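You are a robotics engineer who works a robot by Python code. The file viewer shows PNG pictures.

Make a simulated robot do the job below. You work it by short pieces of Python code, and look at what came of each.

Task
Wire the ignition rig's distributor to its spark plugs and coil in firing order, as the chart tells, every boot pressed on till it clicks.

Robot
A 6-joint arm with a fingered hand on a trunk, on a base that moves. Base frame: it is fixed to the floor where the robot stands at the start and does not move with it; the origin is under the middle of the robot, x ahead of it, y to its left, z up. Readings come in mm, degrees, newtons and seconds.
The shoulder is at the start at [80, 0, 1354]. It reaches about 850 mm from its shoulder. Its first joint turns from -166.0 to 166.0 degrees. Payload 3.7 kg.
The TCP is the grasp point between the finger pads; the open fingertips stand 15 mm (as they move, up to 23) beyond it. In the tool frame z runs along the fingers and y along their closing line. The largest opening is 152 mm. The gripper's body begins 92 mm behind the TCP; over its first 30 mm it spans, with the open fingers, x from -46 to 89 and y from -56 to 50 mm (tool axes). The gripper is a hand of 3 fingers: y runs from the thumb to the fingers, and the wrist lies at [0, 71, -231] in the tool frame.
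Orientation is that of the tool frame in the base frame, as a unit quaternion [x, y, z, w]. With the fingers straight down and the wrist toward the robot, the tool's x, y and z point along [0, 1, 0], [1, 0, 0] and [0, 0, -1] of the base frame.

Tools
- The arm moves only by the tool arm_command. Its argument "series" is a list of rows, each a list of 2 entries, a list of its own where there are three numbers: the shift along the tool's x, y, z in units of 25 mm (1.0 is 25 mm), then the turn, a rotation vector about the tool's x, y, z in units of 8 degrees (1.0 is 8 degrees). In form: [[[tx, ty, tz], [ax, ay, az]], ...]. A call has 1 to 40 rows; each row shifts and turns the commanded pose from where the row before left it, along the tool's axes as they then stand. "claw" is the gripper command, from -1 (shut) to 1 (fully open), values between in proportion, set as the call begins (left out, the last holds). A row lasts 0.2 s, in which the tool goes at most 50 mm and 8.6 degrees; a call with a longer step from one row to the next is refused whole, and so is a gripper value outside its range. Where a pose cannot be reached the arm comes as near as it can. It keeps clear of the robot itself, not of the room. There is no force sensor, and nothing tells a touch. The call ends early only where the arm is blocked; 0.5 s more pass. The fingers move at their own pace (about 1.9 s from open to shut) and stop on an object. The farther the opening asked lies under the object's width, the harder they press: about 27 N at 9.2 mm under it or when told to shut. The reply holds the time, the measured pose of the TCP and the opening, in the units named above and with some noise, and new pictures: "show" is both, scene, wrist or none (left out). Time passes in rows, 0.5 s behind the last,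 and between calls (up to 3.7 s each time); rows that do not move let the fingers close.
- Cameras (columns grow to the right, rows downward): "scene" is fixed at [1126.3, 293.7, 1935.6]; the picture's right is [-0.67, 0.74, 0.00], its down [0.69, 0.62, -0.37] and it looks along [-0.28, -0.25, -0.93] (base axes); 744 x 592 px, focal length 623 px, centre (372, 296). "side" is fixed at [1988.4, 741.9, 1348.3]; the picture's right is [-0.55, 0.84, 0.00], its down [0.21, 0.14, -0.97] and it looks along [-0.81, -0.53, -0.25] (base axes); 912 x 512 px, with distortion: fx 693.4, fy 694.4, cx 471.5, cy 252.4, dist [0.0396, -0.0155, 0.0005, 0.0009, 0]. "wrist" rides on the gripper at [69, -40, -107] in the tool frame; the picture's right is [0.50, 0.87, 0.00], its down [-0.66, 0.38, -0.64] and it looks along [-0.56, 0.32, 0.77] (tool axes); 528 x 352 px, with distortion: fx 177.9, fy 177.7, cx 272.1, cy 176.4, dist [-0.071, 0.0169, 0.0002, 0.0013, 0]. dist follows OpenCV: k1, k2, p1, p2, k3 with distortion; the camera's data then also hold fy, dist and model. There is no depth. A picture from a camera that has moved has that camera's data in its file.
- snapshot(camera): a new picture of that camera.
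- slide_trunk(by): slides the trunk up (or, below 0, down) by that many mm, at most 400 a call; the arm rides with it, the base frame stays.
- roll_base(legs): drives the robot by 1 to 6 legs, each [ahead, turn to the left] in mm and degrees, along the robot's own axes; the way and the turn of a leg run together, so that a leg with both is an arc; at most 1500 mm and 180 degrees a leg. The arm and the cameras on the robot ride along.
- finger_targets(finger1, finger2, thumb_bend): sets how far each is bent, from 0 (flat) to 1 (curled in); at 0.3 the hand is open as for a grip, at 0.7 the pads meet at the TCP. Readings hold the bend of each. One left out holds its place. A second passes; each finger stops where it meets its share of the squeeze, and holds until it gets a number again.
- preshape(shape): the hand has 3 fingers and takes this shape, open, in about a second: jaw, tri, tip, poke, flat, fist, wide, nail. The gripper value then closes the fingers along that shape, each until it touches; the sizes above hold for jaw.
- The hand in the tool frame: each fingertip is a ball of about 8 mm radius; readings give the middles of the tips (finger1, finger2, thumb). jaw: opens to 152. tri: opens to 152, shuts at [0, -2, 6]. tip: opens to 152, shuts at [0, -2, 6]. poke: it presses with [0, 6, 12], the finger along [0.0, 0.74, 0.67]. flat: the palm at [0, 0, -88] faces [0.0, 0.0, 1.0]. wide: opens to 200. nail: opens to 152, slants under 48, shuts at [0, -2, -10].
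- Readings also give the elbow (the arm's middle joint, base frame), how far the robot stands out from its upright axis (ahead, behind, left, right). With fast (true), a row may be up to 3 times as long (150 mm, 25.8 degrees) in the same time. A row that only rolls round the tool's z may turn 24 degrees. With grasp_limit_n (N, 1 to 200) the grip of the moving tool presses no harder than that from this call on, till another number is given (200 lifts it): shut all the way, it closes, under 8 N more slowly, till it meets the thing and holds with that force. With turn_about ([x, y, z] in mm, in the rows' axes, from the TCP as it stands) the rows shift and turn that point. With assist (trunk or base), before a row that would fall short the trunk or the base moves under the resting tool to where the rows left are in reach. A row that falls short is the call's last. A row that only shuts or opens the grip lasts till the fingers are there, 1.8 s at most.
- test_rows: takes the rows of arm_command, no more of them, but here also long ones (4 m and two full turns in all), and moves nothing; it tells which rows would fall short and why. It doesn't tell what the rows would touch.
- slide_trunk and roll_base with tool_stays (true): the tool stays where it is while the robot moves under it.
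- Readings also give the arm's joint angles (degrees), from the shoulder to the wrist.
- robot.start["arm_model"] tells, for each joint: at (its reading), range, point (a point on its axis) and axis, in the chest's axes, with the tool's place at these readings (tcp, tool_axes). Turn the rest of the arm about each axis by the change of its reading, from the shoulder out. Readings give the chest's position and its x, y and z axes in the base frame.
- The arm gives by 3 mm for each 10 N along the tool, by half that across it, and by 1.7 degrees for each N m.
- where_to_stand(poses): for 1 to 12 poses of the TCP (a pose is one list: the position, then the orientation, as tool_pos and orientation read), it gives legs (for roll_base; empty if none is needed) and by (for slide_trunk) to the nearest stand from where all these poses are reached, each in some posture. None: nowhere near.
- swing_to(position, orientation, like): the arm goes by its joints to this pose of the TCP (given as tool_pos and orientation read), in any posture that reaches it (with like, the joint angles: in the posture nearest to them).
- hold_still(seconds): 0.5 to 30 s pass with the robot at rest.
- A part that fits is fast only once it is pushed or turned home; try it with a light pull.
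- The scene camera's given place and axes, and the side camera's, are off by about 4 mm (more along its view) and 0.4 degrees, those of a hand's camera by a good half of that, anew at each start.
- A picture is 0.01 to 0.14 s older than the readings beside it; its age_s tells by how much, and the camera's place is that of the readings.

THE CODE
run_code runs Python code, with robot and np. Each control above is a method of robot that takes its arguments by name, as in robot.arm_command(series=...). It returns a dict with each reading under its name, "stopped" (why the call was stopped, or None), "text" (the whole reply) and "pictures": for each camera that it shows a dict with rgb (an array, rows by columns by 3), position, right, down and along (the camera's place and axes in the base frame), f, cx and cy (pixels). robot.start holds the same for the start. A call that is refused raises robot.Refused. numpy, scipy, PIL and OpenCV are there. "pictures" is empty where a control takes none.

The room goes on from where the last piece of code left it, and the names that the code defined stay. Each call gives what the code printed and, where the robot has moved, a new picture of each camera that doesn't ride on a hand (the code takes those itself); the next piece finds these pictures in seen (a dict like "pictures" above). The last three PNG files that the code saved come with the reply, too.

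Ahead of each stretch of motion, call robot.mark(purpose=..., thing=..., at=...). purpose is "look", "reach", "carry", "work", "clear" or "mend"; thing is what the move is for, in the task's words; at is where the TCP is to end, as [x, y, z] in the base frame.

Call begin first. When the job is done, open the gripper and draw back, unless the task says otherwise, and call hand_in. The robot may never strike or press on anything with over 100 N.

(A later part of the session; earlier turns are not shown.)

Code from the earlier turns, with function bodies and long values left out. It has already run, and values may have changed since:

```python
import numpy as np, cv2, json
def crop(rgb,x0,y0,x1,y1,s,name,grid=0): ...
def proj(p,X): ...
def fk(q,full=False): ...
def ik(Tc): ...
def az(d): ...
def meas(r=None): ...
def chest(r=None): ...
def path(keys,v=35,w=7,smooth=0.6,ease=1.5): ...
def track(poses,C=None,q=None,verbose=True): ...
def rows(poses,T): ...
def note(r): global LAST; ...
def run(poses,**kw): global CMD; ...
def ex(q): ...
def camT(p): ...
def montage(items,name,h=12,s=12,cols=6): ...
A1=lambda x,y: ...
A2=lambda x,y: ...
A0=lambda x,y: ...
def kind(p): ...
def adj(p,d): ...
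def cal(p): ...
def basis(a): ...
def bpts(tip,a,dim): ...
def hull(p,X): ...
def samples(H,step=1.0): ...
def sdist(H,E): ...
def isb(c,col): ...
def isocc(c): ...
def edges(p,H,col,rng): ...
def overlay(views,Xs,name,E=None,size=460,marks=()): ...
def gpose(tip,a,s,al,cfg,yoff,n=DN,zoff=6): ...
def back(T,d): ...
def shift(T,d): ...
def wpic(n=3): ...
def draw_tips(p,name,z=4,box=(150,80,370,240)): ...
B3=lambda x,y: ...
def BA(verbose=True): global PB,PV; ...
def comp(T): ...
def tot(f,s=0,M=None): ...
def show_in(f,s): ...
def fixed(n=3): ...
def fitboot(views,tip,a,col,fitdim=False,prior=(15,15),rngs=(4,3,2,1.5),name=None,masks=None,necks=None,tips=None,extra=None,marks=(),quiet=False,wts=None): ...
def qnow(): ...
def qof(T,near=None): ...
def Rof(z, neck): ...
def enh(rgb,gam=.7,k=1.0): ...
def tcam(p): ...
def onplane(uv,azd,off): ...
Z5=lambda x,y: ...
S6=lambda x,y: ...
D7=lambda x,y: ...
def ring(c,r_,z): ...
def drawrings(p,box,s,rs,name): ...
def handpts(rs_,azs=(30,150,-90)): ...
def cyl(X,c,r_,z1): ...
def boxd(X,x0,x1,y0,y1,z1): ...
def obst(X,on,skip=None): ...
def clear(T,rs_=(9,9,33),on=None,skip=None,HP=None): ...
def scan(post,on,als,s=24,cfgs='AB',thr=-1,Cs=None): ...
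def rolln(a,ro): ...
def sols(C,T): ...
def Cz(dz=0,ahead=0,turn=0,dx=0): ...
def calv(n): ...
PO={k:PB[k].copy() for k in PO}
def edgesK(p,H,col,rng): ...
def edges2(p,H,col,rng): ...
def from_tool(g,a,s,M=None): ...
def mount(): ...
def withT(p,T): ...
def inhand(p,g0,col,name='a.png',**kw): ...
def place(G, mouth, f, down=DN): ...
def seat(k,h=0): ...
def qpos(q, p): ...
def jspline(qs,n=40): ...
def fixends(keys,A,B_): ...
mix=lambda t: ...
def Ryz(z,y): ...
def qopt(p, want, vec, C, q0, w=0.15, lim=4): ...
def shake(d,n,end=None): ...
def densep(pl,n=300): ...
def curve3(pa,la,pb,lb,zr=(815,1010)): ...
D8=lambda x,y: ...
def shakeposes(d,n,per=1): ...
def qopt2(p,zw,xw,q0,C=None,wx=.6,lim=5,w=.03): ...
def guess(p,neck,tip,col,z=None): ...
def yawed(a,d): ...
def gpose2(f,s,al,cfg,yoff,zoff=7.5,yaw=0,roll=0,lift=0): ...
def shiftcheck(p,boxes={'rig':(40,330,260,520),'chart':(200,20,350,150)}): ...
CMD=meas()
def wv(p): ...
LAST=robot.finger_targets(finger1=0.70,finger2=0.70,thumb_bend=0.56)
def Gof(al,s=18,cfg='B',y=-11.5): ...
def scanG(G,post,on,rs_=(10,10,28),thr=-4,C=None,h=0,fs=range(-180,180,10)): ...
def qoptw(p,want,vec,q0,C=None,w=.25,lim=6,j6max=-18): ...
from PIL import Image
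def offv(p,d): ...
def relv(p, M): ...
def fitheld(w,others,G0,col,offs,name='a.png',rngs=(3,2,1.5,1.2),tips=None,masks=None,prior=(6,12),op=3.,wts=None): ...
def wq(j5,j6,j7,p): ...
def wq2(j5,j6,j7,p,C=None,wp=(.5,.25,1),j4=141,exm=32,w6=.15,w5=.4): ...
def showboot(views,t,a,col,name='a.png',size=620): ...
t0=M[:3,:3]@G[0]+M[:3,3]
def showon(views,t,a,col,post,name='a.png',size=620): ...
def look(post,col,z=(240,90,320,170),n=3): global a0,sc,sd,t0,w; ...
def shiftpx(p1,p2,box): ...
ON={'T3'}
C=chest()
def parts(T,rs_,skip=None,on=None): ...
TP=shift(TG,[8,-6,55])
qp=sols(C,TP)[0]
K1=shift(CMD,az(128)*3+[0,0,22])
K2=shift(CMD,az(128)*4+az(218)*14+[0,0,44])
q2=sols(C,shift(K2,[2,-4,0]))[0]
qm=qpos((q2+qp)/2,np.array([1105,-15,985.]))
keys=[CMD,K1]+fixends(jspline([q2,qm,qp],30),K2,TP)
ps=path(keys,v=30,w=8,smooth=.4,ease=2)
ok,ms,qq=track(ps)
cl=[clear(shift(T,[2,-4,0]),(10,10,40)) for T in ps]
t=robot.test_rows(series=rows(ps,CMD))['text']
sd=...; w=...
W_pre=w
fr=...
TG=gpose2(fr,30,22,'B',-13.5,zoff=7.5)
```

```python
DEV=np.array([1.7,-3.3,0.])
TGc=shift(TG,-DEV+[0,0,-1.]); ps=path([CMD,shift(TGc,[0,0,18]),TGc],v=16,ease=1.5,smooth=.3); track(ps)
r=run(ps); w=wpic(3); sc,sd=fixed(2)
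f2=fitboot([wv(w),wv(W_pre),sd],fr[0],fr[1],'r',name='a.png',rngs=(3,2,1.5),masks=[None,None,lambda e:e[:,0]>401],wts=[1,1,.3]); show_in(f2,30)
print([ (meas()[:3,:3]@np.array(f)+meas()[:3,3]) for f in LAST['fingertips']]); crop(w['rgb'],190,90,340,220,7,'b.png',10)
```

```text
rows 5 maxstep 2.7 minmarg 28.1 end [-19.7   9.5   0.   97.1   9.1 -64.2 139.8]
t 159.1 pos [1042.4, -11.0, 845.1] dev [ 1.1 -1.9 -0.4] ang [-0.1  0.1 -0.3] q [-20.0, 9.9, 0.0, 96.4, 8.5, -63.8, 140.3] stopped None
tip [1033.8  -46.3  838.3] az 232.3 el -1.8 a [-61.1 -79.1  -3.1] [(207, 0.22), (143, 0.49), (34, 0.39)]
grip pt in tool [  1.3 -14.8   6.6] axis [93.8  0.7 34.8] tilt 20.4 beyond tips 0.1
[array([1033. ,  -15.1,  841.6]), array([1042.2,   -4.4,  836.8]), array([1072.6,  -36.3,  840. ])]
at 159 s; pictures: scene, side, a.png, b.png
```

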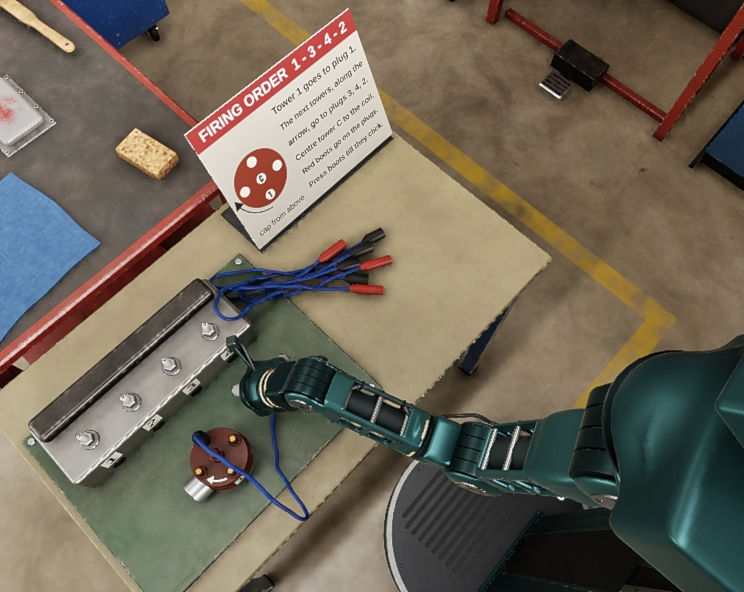

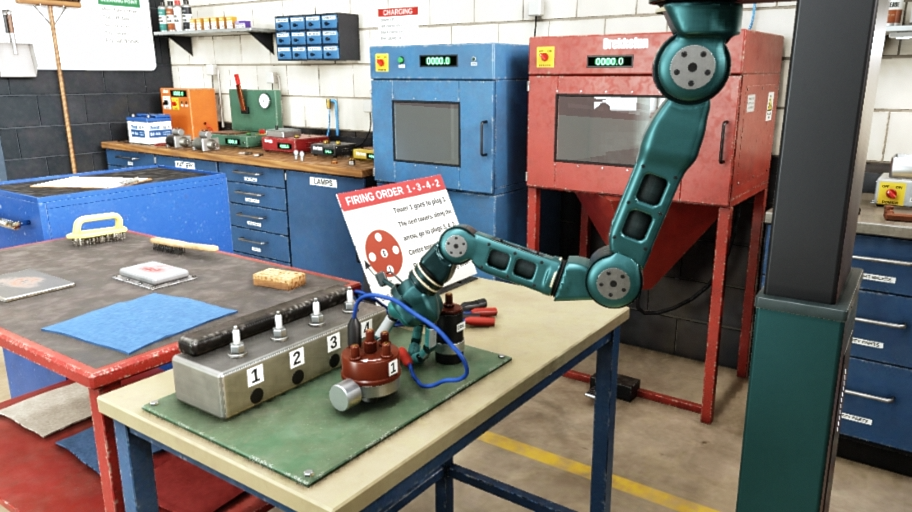

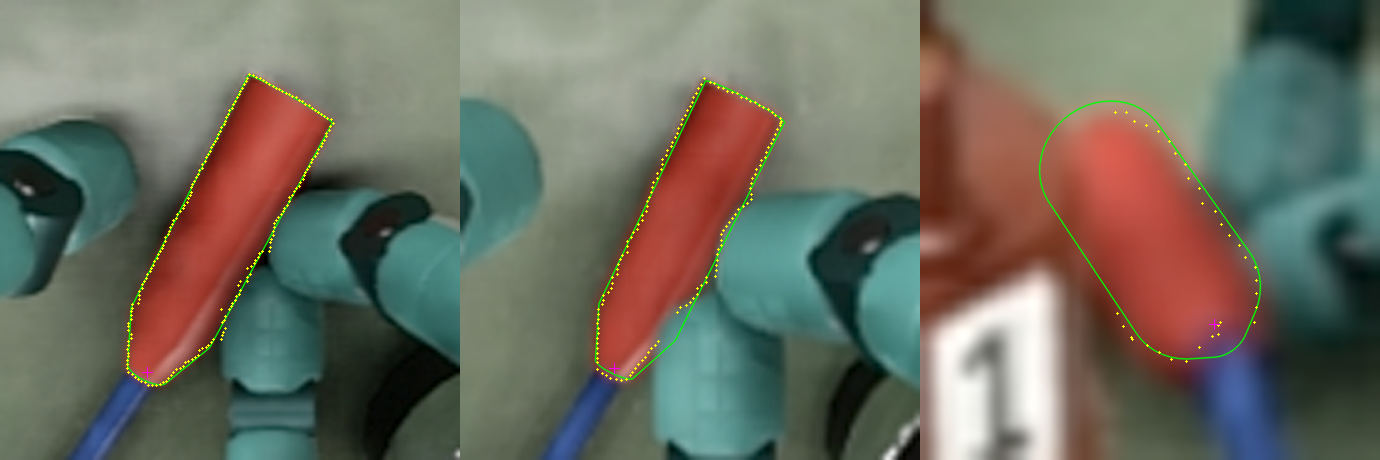

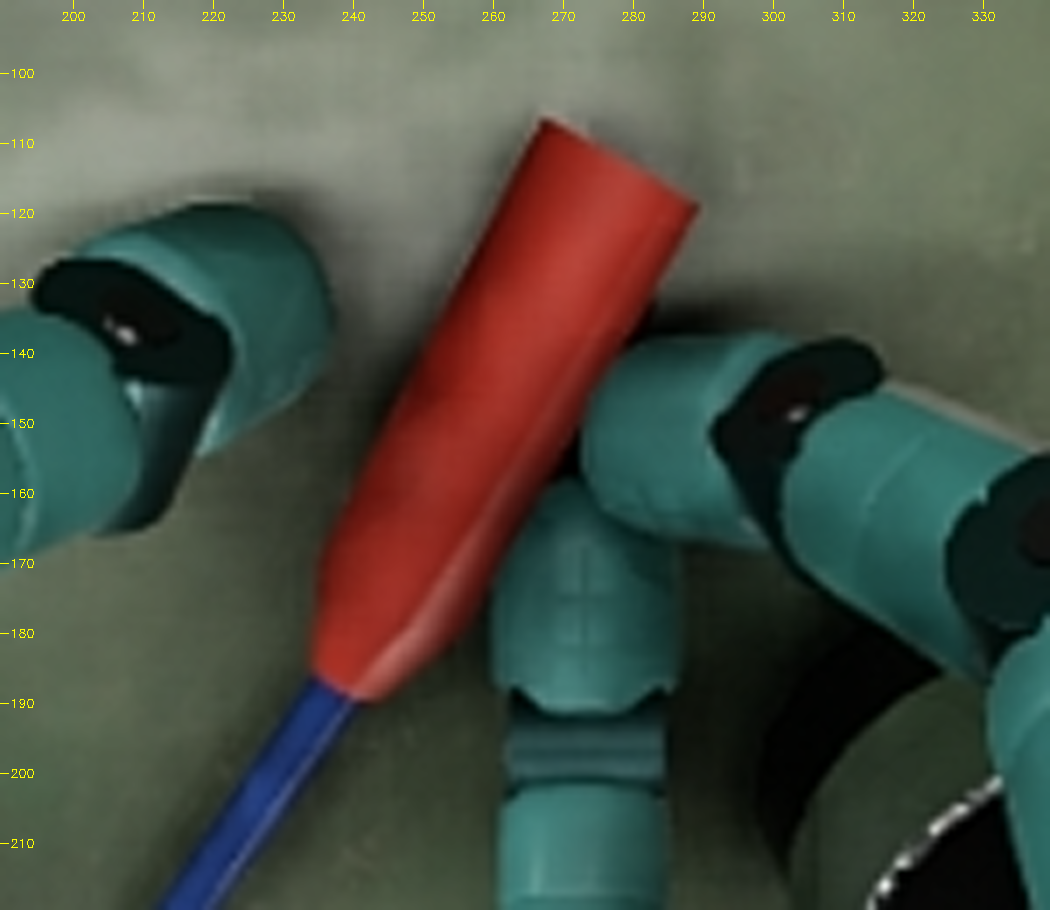

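```python
G0=tot(f2)
r=robot.finger_targets(finger1=.70,finger2=.70,thumb_bend=.75); note(r); print(LAST['fingertips'])
w=wpic(3); G=inhand(w,(G0[0]+[0,4,0],G0[1]),'r'); crop(w['rgb'],190,90,340,220,7,'b.png',10)
Gr=G
for f in (-100,-70,-65,-60,-55,-50):
    T=place(G,seat('p4',0),f); print(f,[np.round(q) for q in sols(C,T)],parts(T,(9,9,24),skip='p4'))
```

```text
t 160.5 pos [1044.1, -11.5, 847.4] dev [ 2.8 -2.4  1.9] ang [-0.4 -0.  -0.2] q [-20.0, 9.9, 0.0, 96.7, 8.7, -63.7, 140.3] stopped None
[[7.8, 5.6, 6.7], [-8.3, 5.0, 7.1], [0.5, -23.7, 9.7]]
mouth in tool [ 29.1 -10.1  18.9] axis [93.3  3.9 35.8] tilt 21.0 tips s [23.7 38.6 30.5] dist [17.  16.7 12.6] h [-4.   2.2  1.9]
-100 [array([-38.,  27.,   0.,  65., -76., -91., -18.])] {'f1': (23.1, 'block'), 'f2': (42.8, 'cover'), 'th': (43.3, 'cover'), 'palm': (42.1, 'T3'), 'wrist': (33.1, 'T3'), 'cam': (27.2, 'coilbody')}
-70 [array([-26.,  10.,   0.,  91., -63., -54., -41.])] {'f1': (24.5, 'block'), 'f2': (48.7, 'cover'), 'th': (38.2, 'cover'), 'palm': (35.3, 'coil'), 'wrist': (44.3, 'coil'), 'cam': (19.2, 'coilbody')}
-65 [array([-23.,   9.,   0.,  93., 122.,  48., 133.]), array([-23.,   9.,   0.,  93., -58., -48., -47.])] {'f1': (24.6, 'block'), 'f2': (49.7, 'cover'), 'th': (37.5, 'cover'), 'palm': (29.7, 'coil'), 'wrist': (35.4, 'coil'), 'cam': (28.4, 'coilbody')}
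-60 [array([-20.,   8.,   0.,  94., 129.,  41., 126.]), array([-20.,   8.,   0.,  94., -51., -41., -54.])] {'f1': (24.7, 'block'), 'f2': (50.5, 'block'), 'th': (36.7, 'cover'), 'palm': (26.9, 'coil'), 'wrist': (29.4, 'coil'), 'cam': (38.9, 'coilbody')}
-55 [array([-16.,   7.,   0.,  95., 138.,  35., 117.]), array([-16.,   7.,   0.,  95., -42., -35., -63.])] {'f1': (24.7, 'block'), 'f2': (50.5, 'block'), 'th': (36.0, 'cover'), 'palm': (27.0, 'coil'), 'wrist': (26.8, 'coil'), 'cam': (50.3, 'coilbody')}
-50 [array([-13.,   7.,   0.,  95., 150.,  30., 105.]), array([-13.,   7.,   0.,  95., -30., -30., -75.])] {'f1': (24.7, 'block'), 'f2': (50.5, 'block'), 'th': (35.4, 'cover'), 'palm': (30.0, 'coil'), 'wrist': (26.8, 'coil'), 'cam': (57.7, 'block')}
at 160 s; pictures: scene, side, a.png, b.png
```

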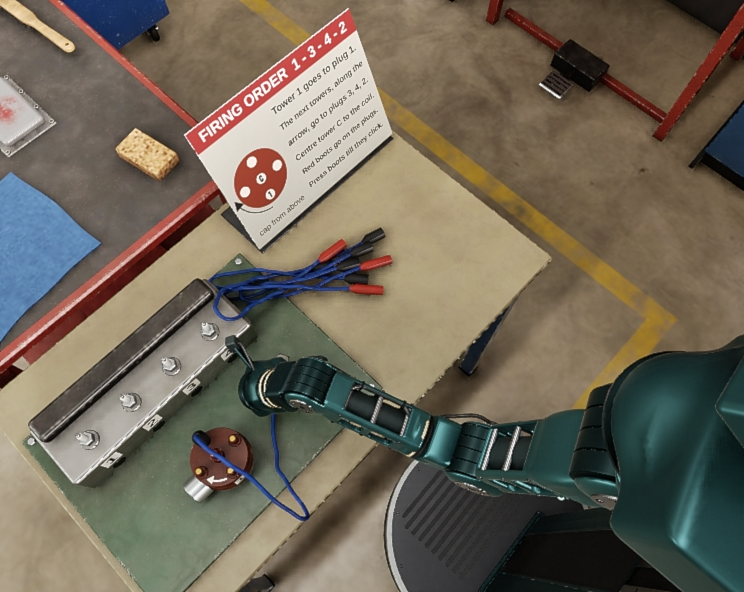

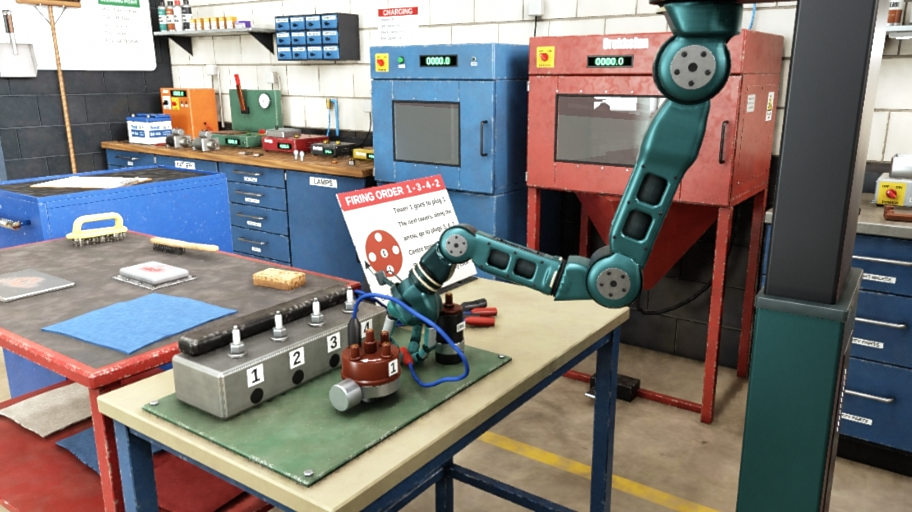

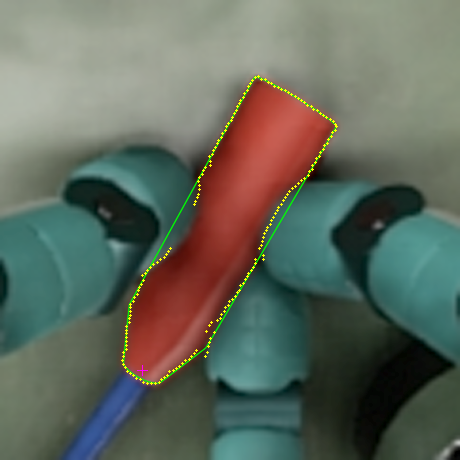

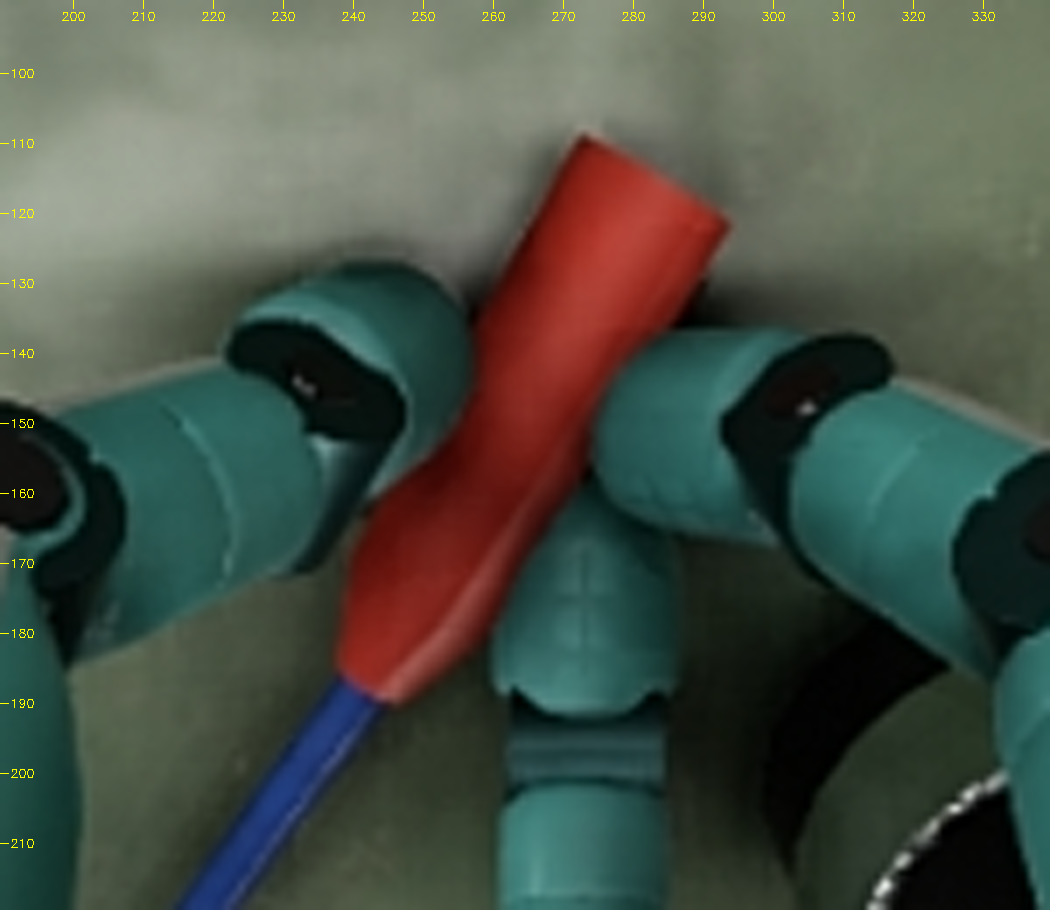

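```python
def report(W,rs_=(9,9,25)):
    for q in W:
        T=chest()@fk(q); print(q,T[:3,3],'z',T[:3,2]*100,'axis',T[:3,:3]@G[1]*100,'ex',round(ex(q)),clear(T,rs_))
q0=qnow(); C=chest()
TA=place(G,seat('p4',50),-55); qe=[q for q in sols(C,TA) if q[6]>0][0]; print(qe)
def wq(j5,j6,j7,p):
    q=q0.copy(); q[4:]=[j5,j6,j7]; return qpos(q,np.array(p,float))
W=[q0,wq(9,-70,142,(1052,-15,905)),wq(30,-58,152,(1085,-50,1010)),wq(75,-15,160,(1150,-170,1110)),wq(115,20,140,(1150,-245,1105)),wq(135,42,120,(1090,-180,1050)),qe]
report(W)
```

```text
[-16.3   9.2   0.  103.3 145.9  43.5 106.8]
[-20.    9.9   0.   96.7   8.7 -63.7 140.3] [1043.8  -11.5  846.8] z [-19.  -25.8 -94.7] axis [-63.5 -77.1  -4. ] ex 168 (4.6, 'table', 'f2')
[-20.3  10.2   0.  107.5   9.  -70.  142. ] [1052.  -15.  905.] z [-14.5 -32.3 -93.5] axis [-63.2 -77.5  -1.7] ex 169 (26.2, 'coilbody', 'f2')
[-11.2  10.4   0.  117.4  30.  -58.  152. ] [1085.  -50. 1010.] z [ 31.9 -48.3 -81.5] axis [-63.2 -73.3 -25.3] ex 174 (81.2, 'p4', 'f1')
[-10.   23.    0.   86.8  75.  -15.  160. ] [1150. -170. 1110.] z [ 81.4 -54.8 -19.2] axis [-15.  -59.8 -78.7] ex 243 (99.6, 'coil', 'wrist')
[-17.9  31.2   0.   72.3 115.   20.  140. ] [1150. -245. 1105.] z [ 63.5 -76.9  -7.4] axis [  6.  -32.4 -94.4] ex 277 (92.2, 'p4', 'cam')
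[-18.4  18.1   0.   93.7 135.   42.  120. ] [1090. -180. 1050.] z [ 49.8 -82.9 -25.4] axis [  4.9  -9.8 -99.4] ex 212 (55.4, 'p4', 'f1')
[-16.3   9.2   0.  103.3 145.9  43.5 106.8] [1073.1 -125.  1010.6] z [ 53.6 -76.5 -35.8] axis [  -0.    0. -100.] ex 165 (33.8, 'p4', 'f1')
at 160 s; pictures: none, as the robot has not moved
```

```python
W1=W[:4]+[wq(120,28,134,(1140,-235,1100))]
TE=C@fk(W1[-1]); keys=fixends(jspline(W1,60),CMD,TE); ps=path(keys,v=34,w=8,ease=2,smooth=.4); ok,ms,qq=track(ps)
print([clear(shift(T,DEV),(9,9,25))[0] for T in ps]); t=robot.test_rows(series=rows(ps,CMD))['text']; print(t)
if ok and t.startswith('every'):
    robot.mark(purpose="carry",thing="red boot of the tower 3 lead to plug 4",at=TA[:3,3].round().tolist())
    r=run(ps); print(LAST['fingertips']); sc,sd=fixed(2); w=wpic(2)
    crop(sc['rgb'],40,230,340,540,4,'a.png',20); crop(sd['rgb'],190,160,500,420,4,'b.png',20); Image.fromarray(w['rgb']).resize((1056,704),Image.LANCZOS).save('c.png')
```

```text
rows 22 maxstep 18.2 minmarg 11.1 end [-19.5  28.9   0.   77.7 120.   28.  134. ]
[11.9, 21.7, 27.8, 39.3, 56.3, 68.1, 77.6, 86.0, 80.8, 83.3, 87.6, 87.2, 91.2, 98.9, 100.2, 100.4, 100.9, 102.0, 104.6, 108.9, 90.6, 84.5]
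every row is in reach
fingertips at the last pose, as now bent (base frame): [[1147.0, -241.0, 1091.0], [1151.0, -240.0, 1106.0], [1128.0, -259.0, 1103.0]]
t 165.3 pos [1140.8, -237.9, 1099.1] dev [ 0.8 -2.9 -0.9] ang [-0.2 -0.2 -0.3] q [-19.6, 29.1, 0.0, 76.8, 118.1, 27.8, 136.1] stopped None
[[7.2, 4.8, 5.8], [-8.3, 5.0, 7.1], [0.5, -23.7, 9.7]]
at 165 s; pictures: scene, side, a.png, b.png, c.png
```

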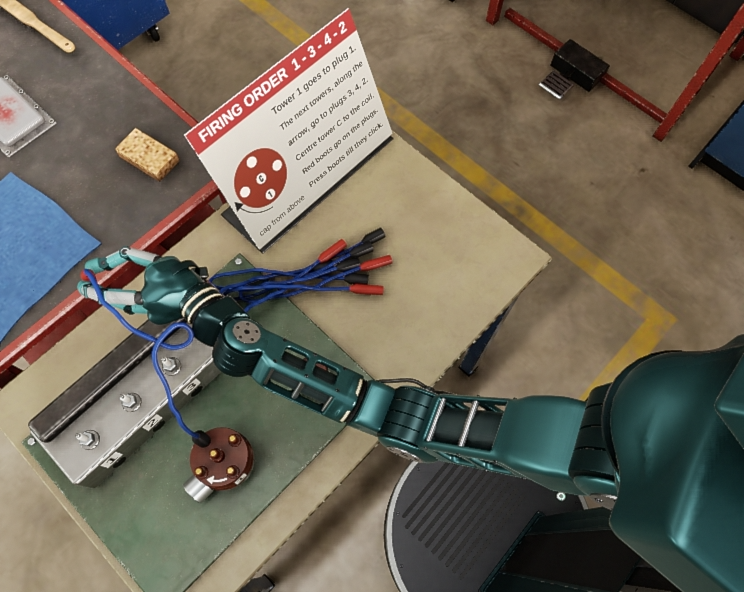

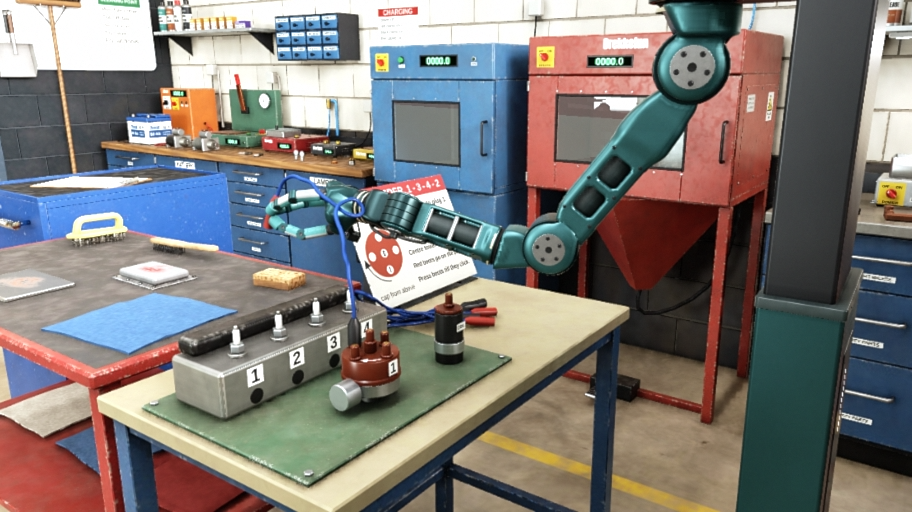

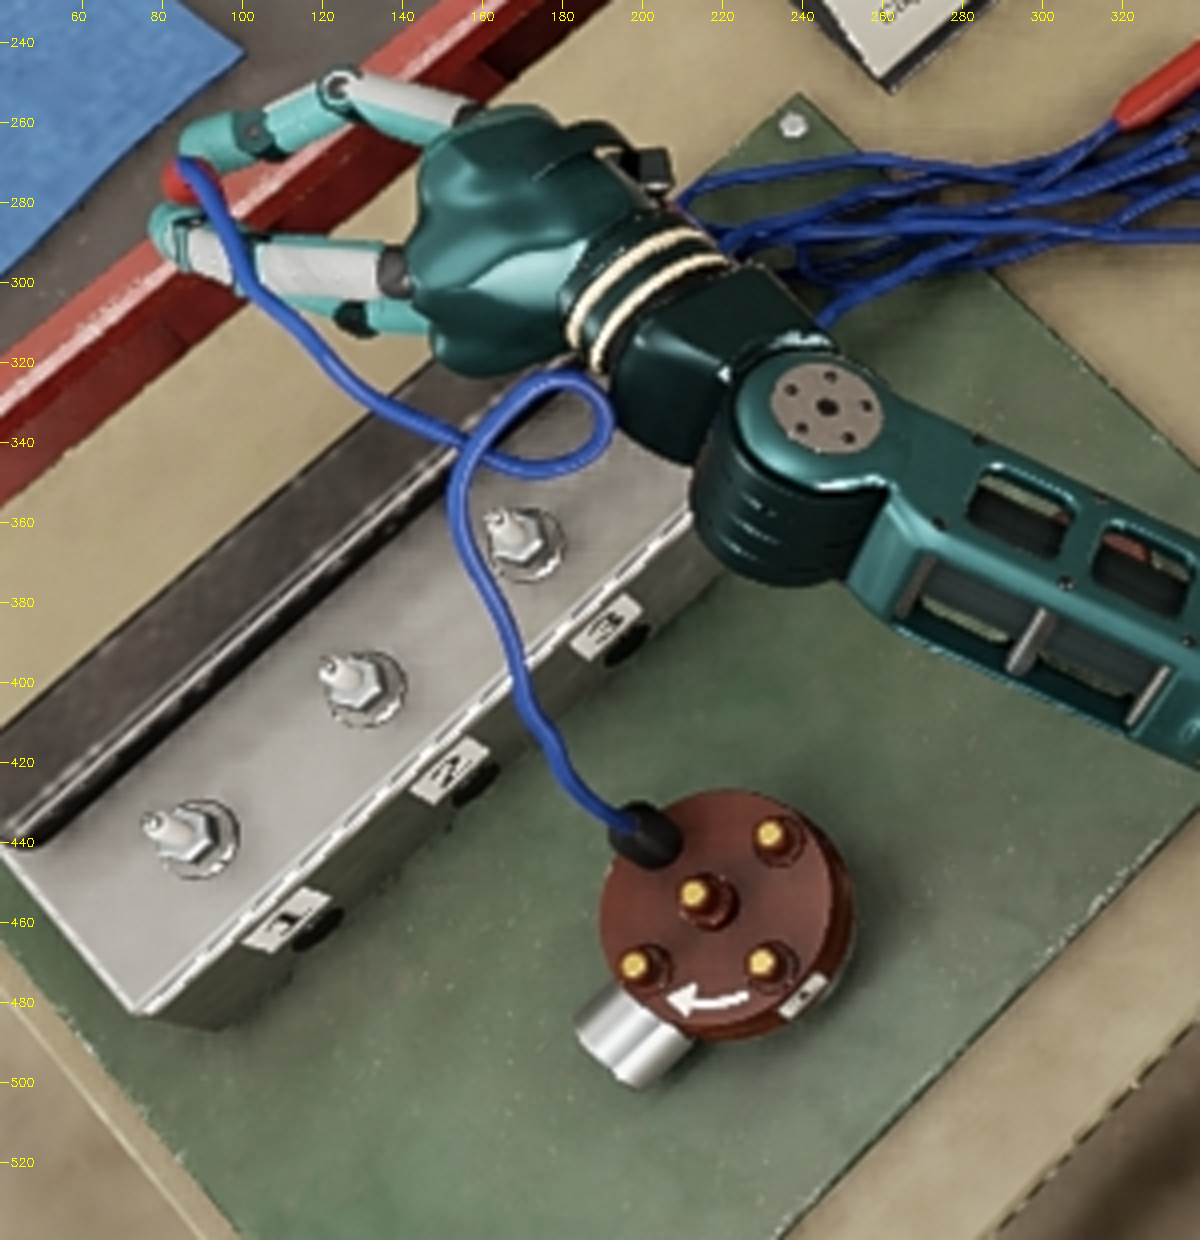

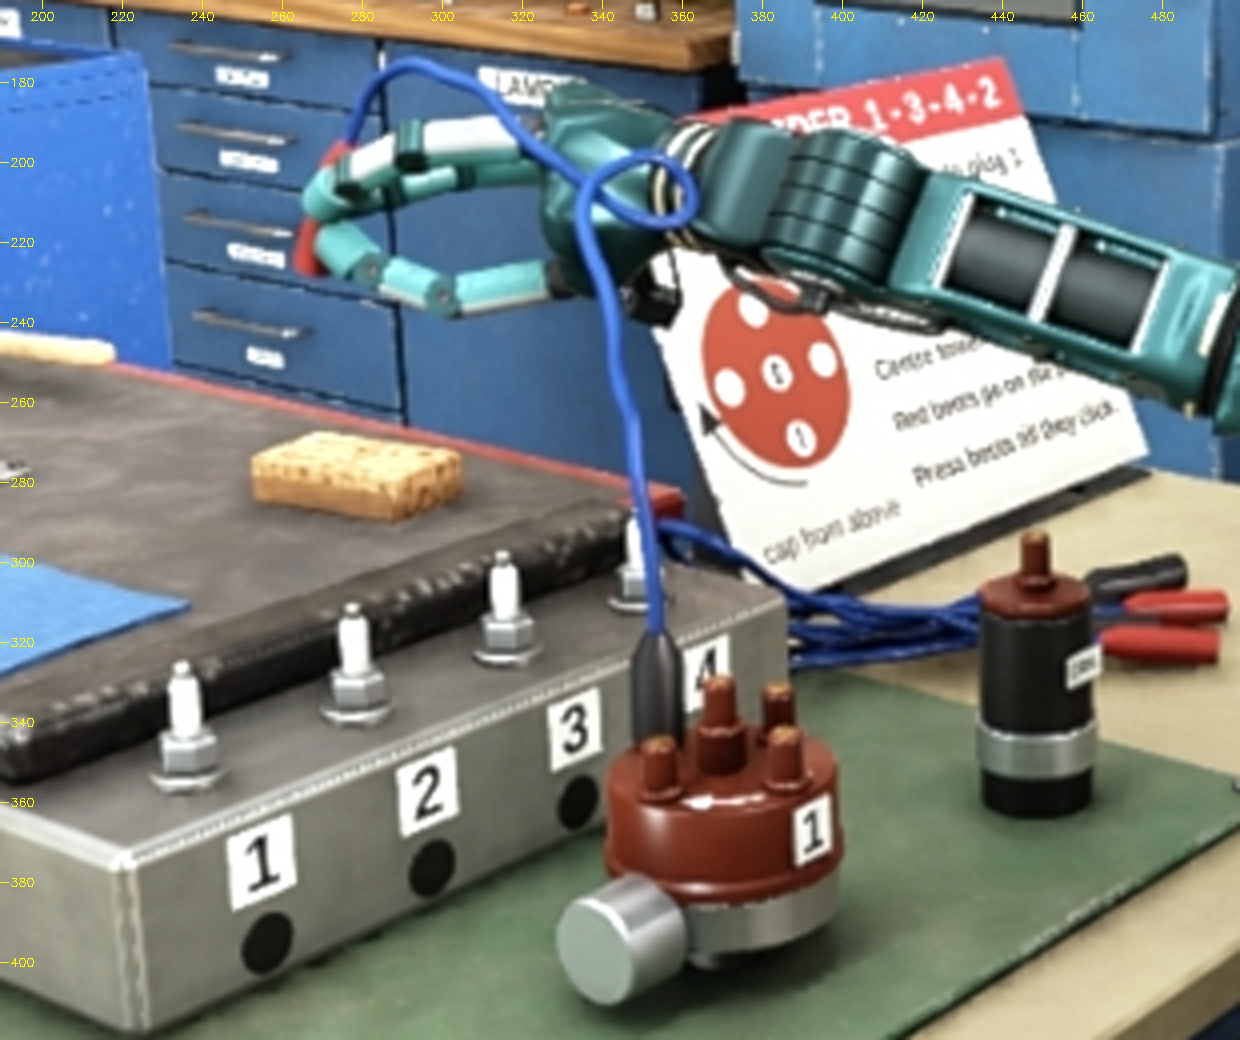

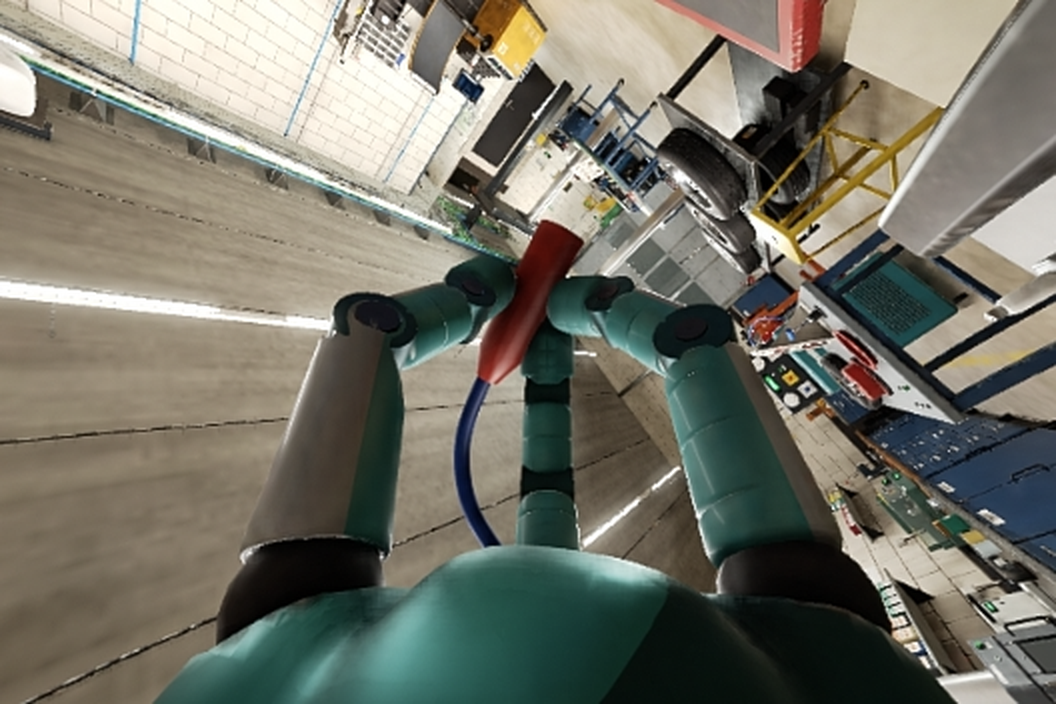

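```python
G=inhand(w,G,'r',name='d.png'); q0=qnow()
DEV=np.array([1.3,-2.8,-.3])
TA=shift(place(G,seat('p4',42),-57),-DEV); qe=[q for q in sols(C,TA) if q[6]>0][0]
W=[q0,wq(133,41,122,(1092,-170,1055)),wq(qe[4],qe[5],qe[6],TA[:3,3]+[2,-5,16]),qe]; report(W)
keys=fixends(jspline(W,40),CMD,TA); ps=path(keys,v=28,w=7,ease=2,smooth=.4); ok,ms,qq=track(ps); t=robot.test_rows(series=rows(ps,CMD))['text']; print(t)
if ok and t.startswith('every'):
    r=run(ps); look('p4','r'); c=proj(sc,t0).astype(int); crop(sc['rgb'],c[0]-35,c[1]-35,c[0]+35,c[1]+35,12,'c.png',10)
```

```text
mouth in tool [ 26.9 -10.5  23.1] axis [88.   2.1 47.5] tilt 28.4 tips s [25.2 38.2 29.9] dist [16.9 16.5 12.6] h [-6.1  2.4  0.9]
Traceback (most recent call last):
  File "code109", line 3, in <module>
    TA=shift(place(G,seat('p4',42),-57),-DEV); qe=[q for q in sols(C,TA) if q[6]>0][0]
                                                  ~~~~~~~~~~~~~~~~~~~~~~~~~~~~~~~~~^^^
IndexError: list index out of range
at 165 s; pictures: d.png
```

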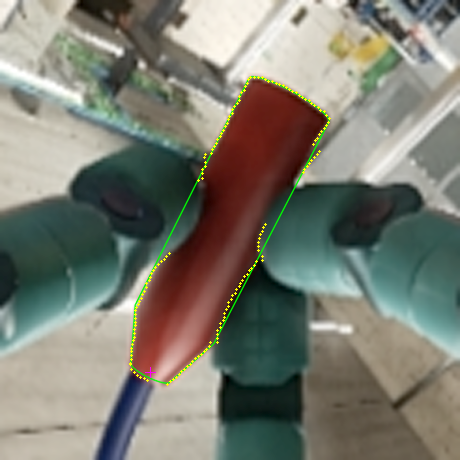

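```python
sc,sd=fixed(5); w=wpic(3)
G=fitheld(w,[sd,sc],G,'r',[[0,0],[0,0]],wts=[1,1,.5])
for f in (-60,-55,-50,-45):
    for h in (0,42):
        T=place(G,seat('p4',h),f); print(f,h,[np.round(q) for q in ik(np.linalg.inv(C)@T) if q[6]>0 and q[3]>0])
```

```text
mouth [ 27.  -10.6  22.9] axis [88.5  1.7 46.6] tilt 27.8 s [25.2 38.3 29.8] dist [16.9 16.5 12.6] h [-6.1  2.3  0.7] offs [-1.9 -0.6 -3.2  0.5]
-60 0 [array([-20.,  11.,   0.,  96., 137.,  50., 115.])]
-60 42 []
-55 0 [array([-17.,  10.,   0.,  97., 145.,  45., 106.])]
-55 42 [array([-17.,  12.,   0., 104., 149.,  52., 100.])]
-50 0 [array([-14.,  10.,   0.,  97., 155.,  41.,  96.])]
-50 42 [array([-14.,  12.,   0., 104., 158.,  49.,  92.])]
-45 0 []
-45 42 []
at 165 s; pictures: a.png
```

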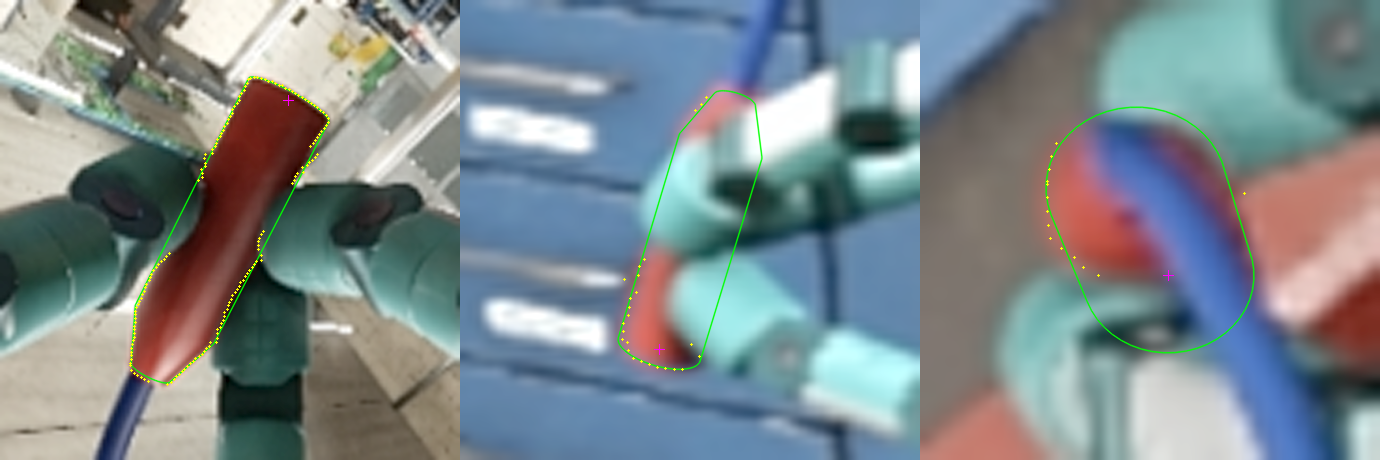

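```python
TA=shift(place(G,seat('p4',42),-52.5),-DEV); qe=[q for q in sols(C,TA) if q[6]>0][0]
W=[q0,wq(138,41,113,(1092,-170,1055)),wq(qe[4]-2,qe[5],qe[6]+2,TA[:3,3]+[2,-5,16]),qe]; report(W)
keys=fixends(jspline(W,40),CMD,TA); ps=path(keys,v=28,w=7,ease=2,smooth=.4); ok,ms,qq=track(ps); t=robot.test_rows(series=rows(ps,CMD))['text']; print(t)
if ok and t.startswith('every'):
    r=run(ps); look('p4','r'); c=proj(sc,t0).astype(int); crop(sc['rgb'],c[0]-35,c[1]-35,c[0]+35,c[1]+35,12,'d.png',10)
```

```text
[-19.6  29.1   0.   76.8 118.1  27.8 136.1] [1140.9 -236.6 1097.9] z [ 57.3 -81.2 -11. ] axis [  9.5 -38.2 -91.9] ex 265 (81.9, 'p4', 'cam')
[-18.1  16.8   0.   97.1 138.   41.  113. ] [1092. -170. 1055.] z [ 51.8 -81.  -27.5] axis [  4.2 -21.7 -97.5] ex 205 (61.2, 'p4', 'f1')
[-15.8  11.8   0.  105.8 151.6  50.9  97.7] [1072.8 -126.7 1019.7] z [ 53.2 -72.7 -43.3] axis [  1.   -3.8 -99.9] ex 180 (42.5, 'p4', 'f1')
[-15.2  11.3   0.  104.8 153.6  50.9  95.7] [1070.7 -122.2 1003.3] z [ 53.9 -70.2 -46.6] axis [   0.     0.1 -100. ] ex 178 (29.7, 'p4', 'f1')
rows 9 maxstep 6.2 minmarg 4.1 end [-15.2  11.2   0.  105.  153.6  50.9  95.7]
every row is in reach
fingertips at the last pose, as now bent (base frame): [[1077.0, -123.0, 993.0], [1082.0, -129.0, 1007.0], [1059.0, -146.0, 999.0]]
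t 167.4 pos [1071.8, -123.9, 1002.4] dev [ 1.  -2.2 -1.3] ang [-0.2 -0.3 -0.2] q [-15.4, 11.4, 0.0, 104.2, 152.9, 50.4, 96.8] stopped None
mouth-seat [-0.1  0.5 41. ] axis [   0.5   -0.3 -100. ] tips [[7.2, 4.8, 5.8], [-8.3, 5.0, 7.1], [0.5, -23.7, 9.7]]
at 167 s; pictures: scene, side, b.png, c.png, d.png
```

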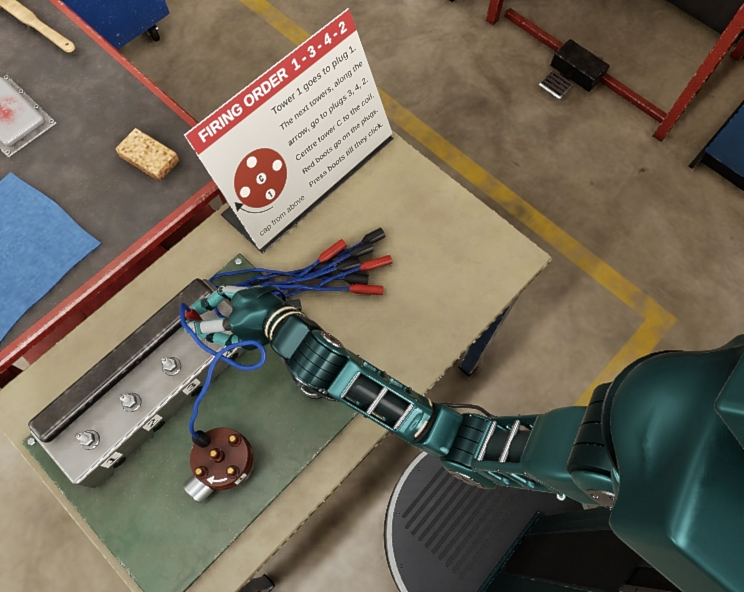

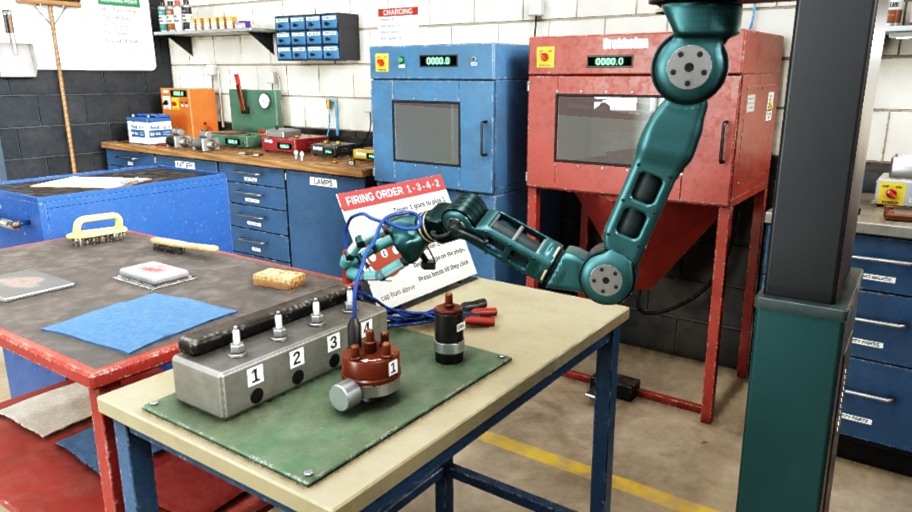

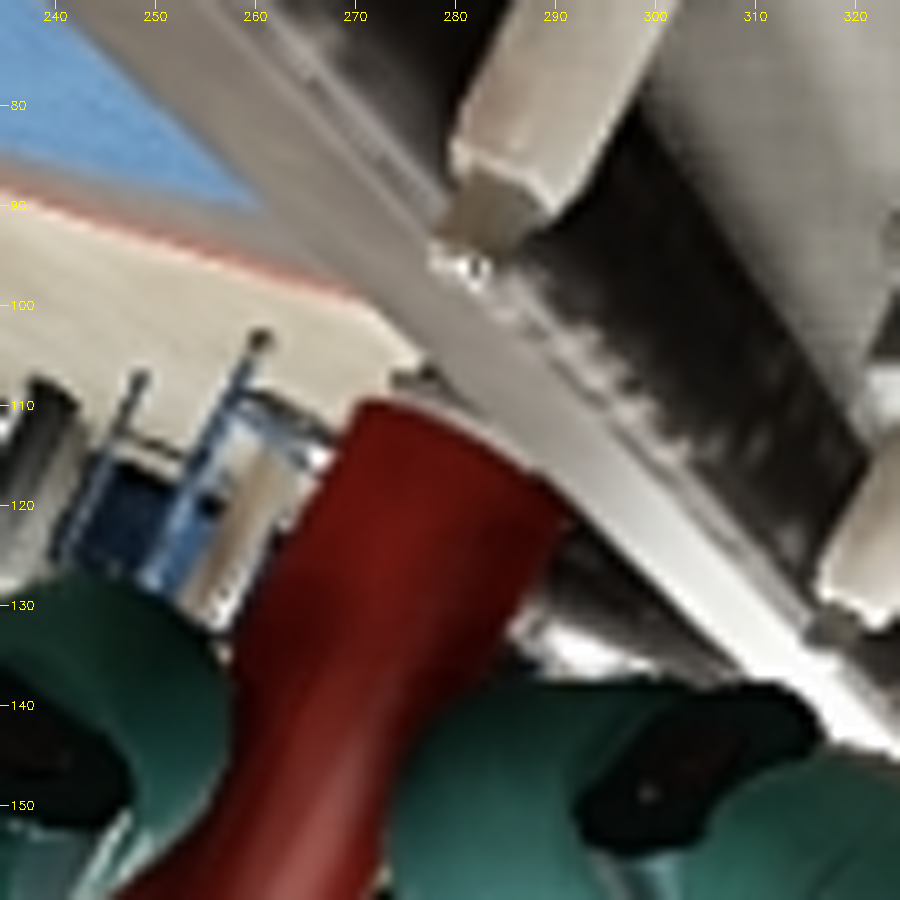

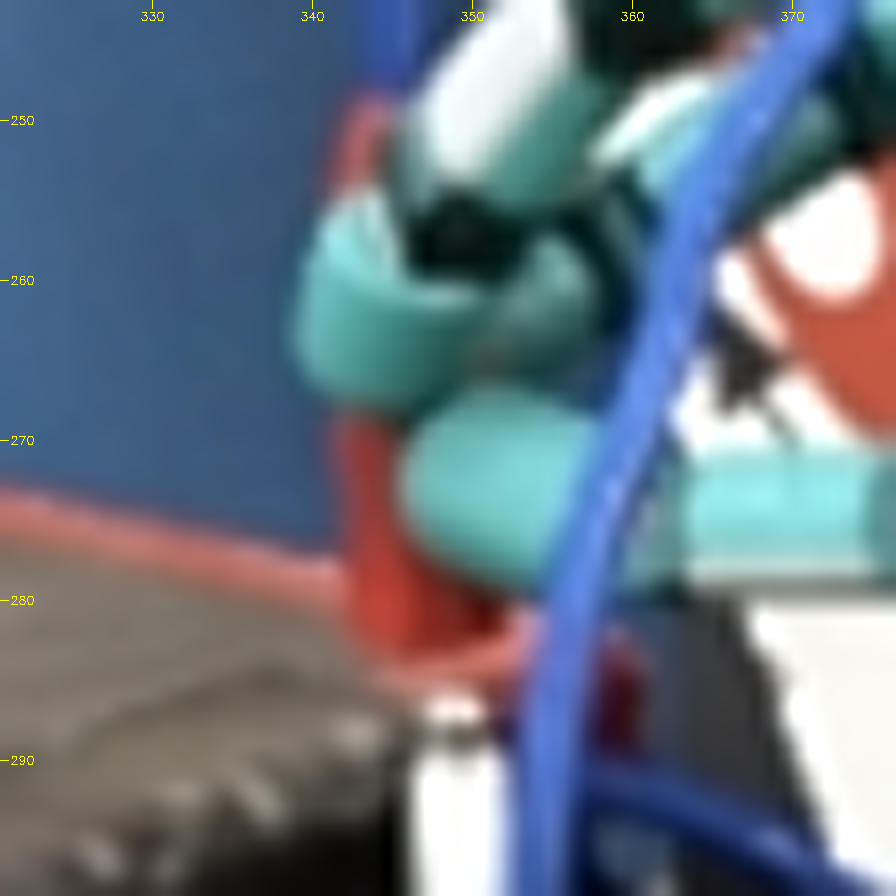

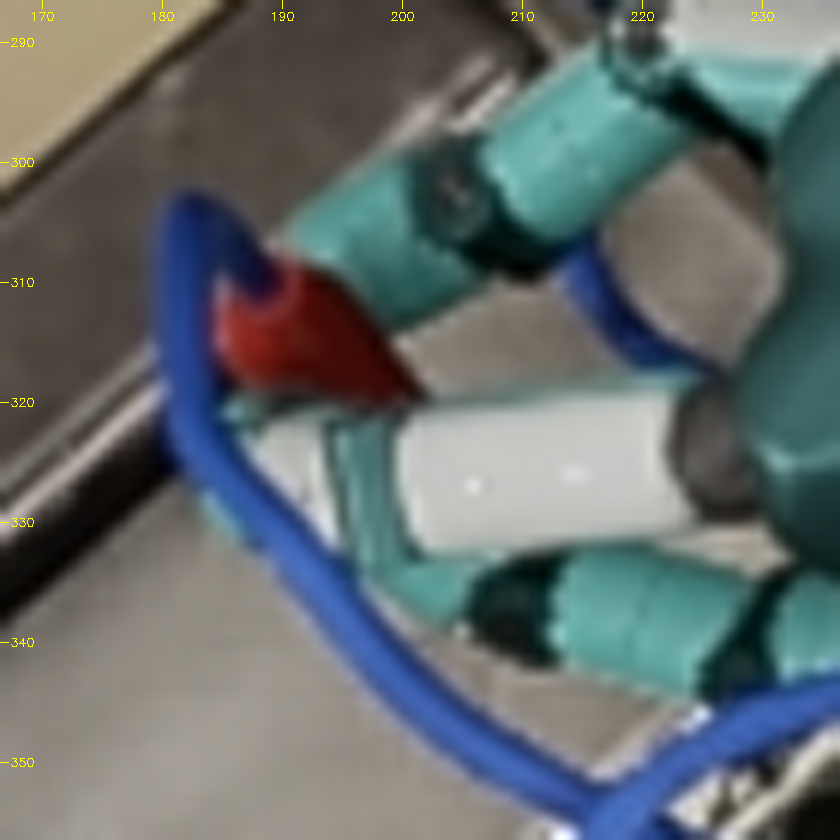

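```python
G=fitheld(w,[sd],G,'r',[[0,0]],wts=[1,.3],name='d.png'); M=meas(); t0=M[:3,:3]@G[0]+M[:3,3]; a0=M[:3,:3]@G[1]; print(t0-seat('p4'),a0*100)
showon([wv(w),sc,sd],t0,a0,'r','p4')
rs=[ring(PO[k],r_,z) for k in ('p1','p2','p3','p4') for r_,z in ((3,PO[k][2]),(5.7,PO[k][2]-6),(5.7,927))]
drawrings(wv(w),(255,35,385,165),8,rs,'b.png')
print(w['position'],wv(w)['position'],cal(w)['position'])
```

```text
mouth [ 27.4 -10.7  22. ] axis [88.3  2.9 46.9] tilt 28.0 s [24.9 38.  29.9] dist [16.9 17.2 12.2] h [-5.1  3.3  2. ] offs [-2.5  1.6]
[-0.9  1.3 41.2] [   1.6    0.2 -100. ]
[964.6 -49.  991.3] [962.5 -50.2 992.8] [965. -51. 993.]
at 167 s; pictures: d.png, a.png, b.png
```

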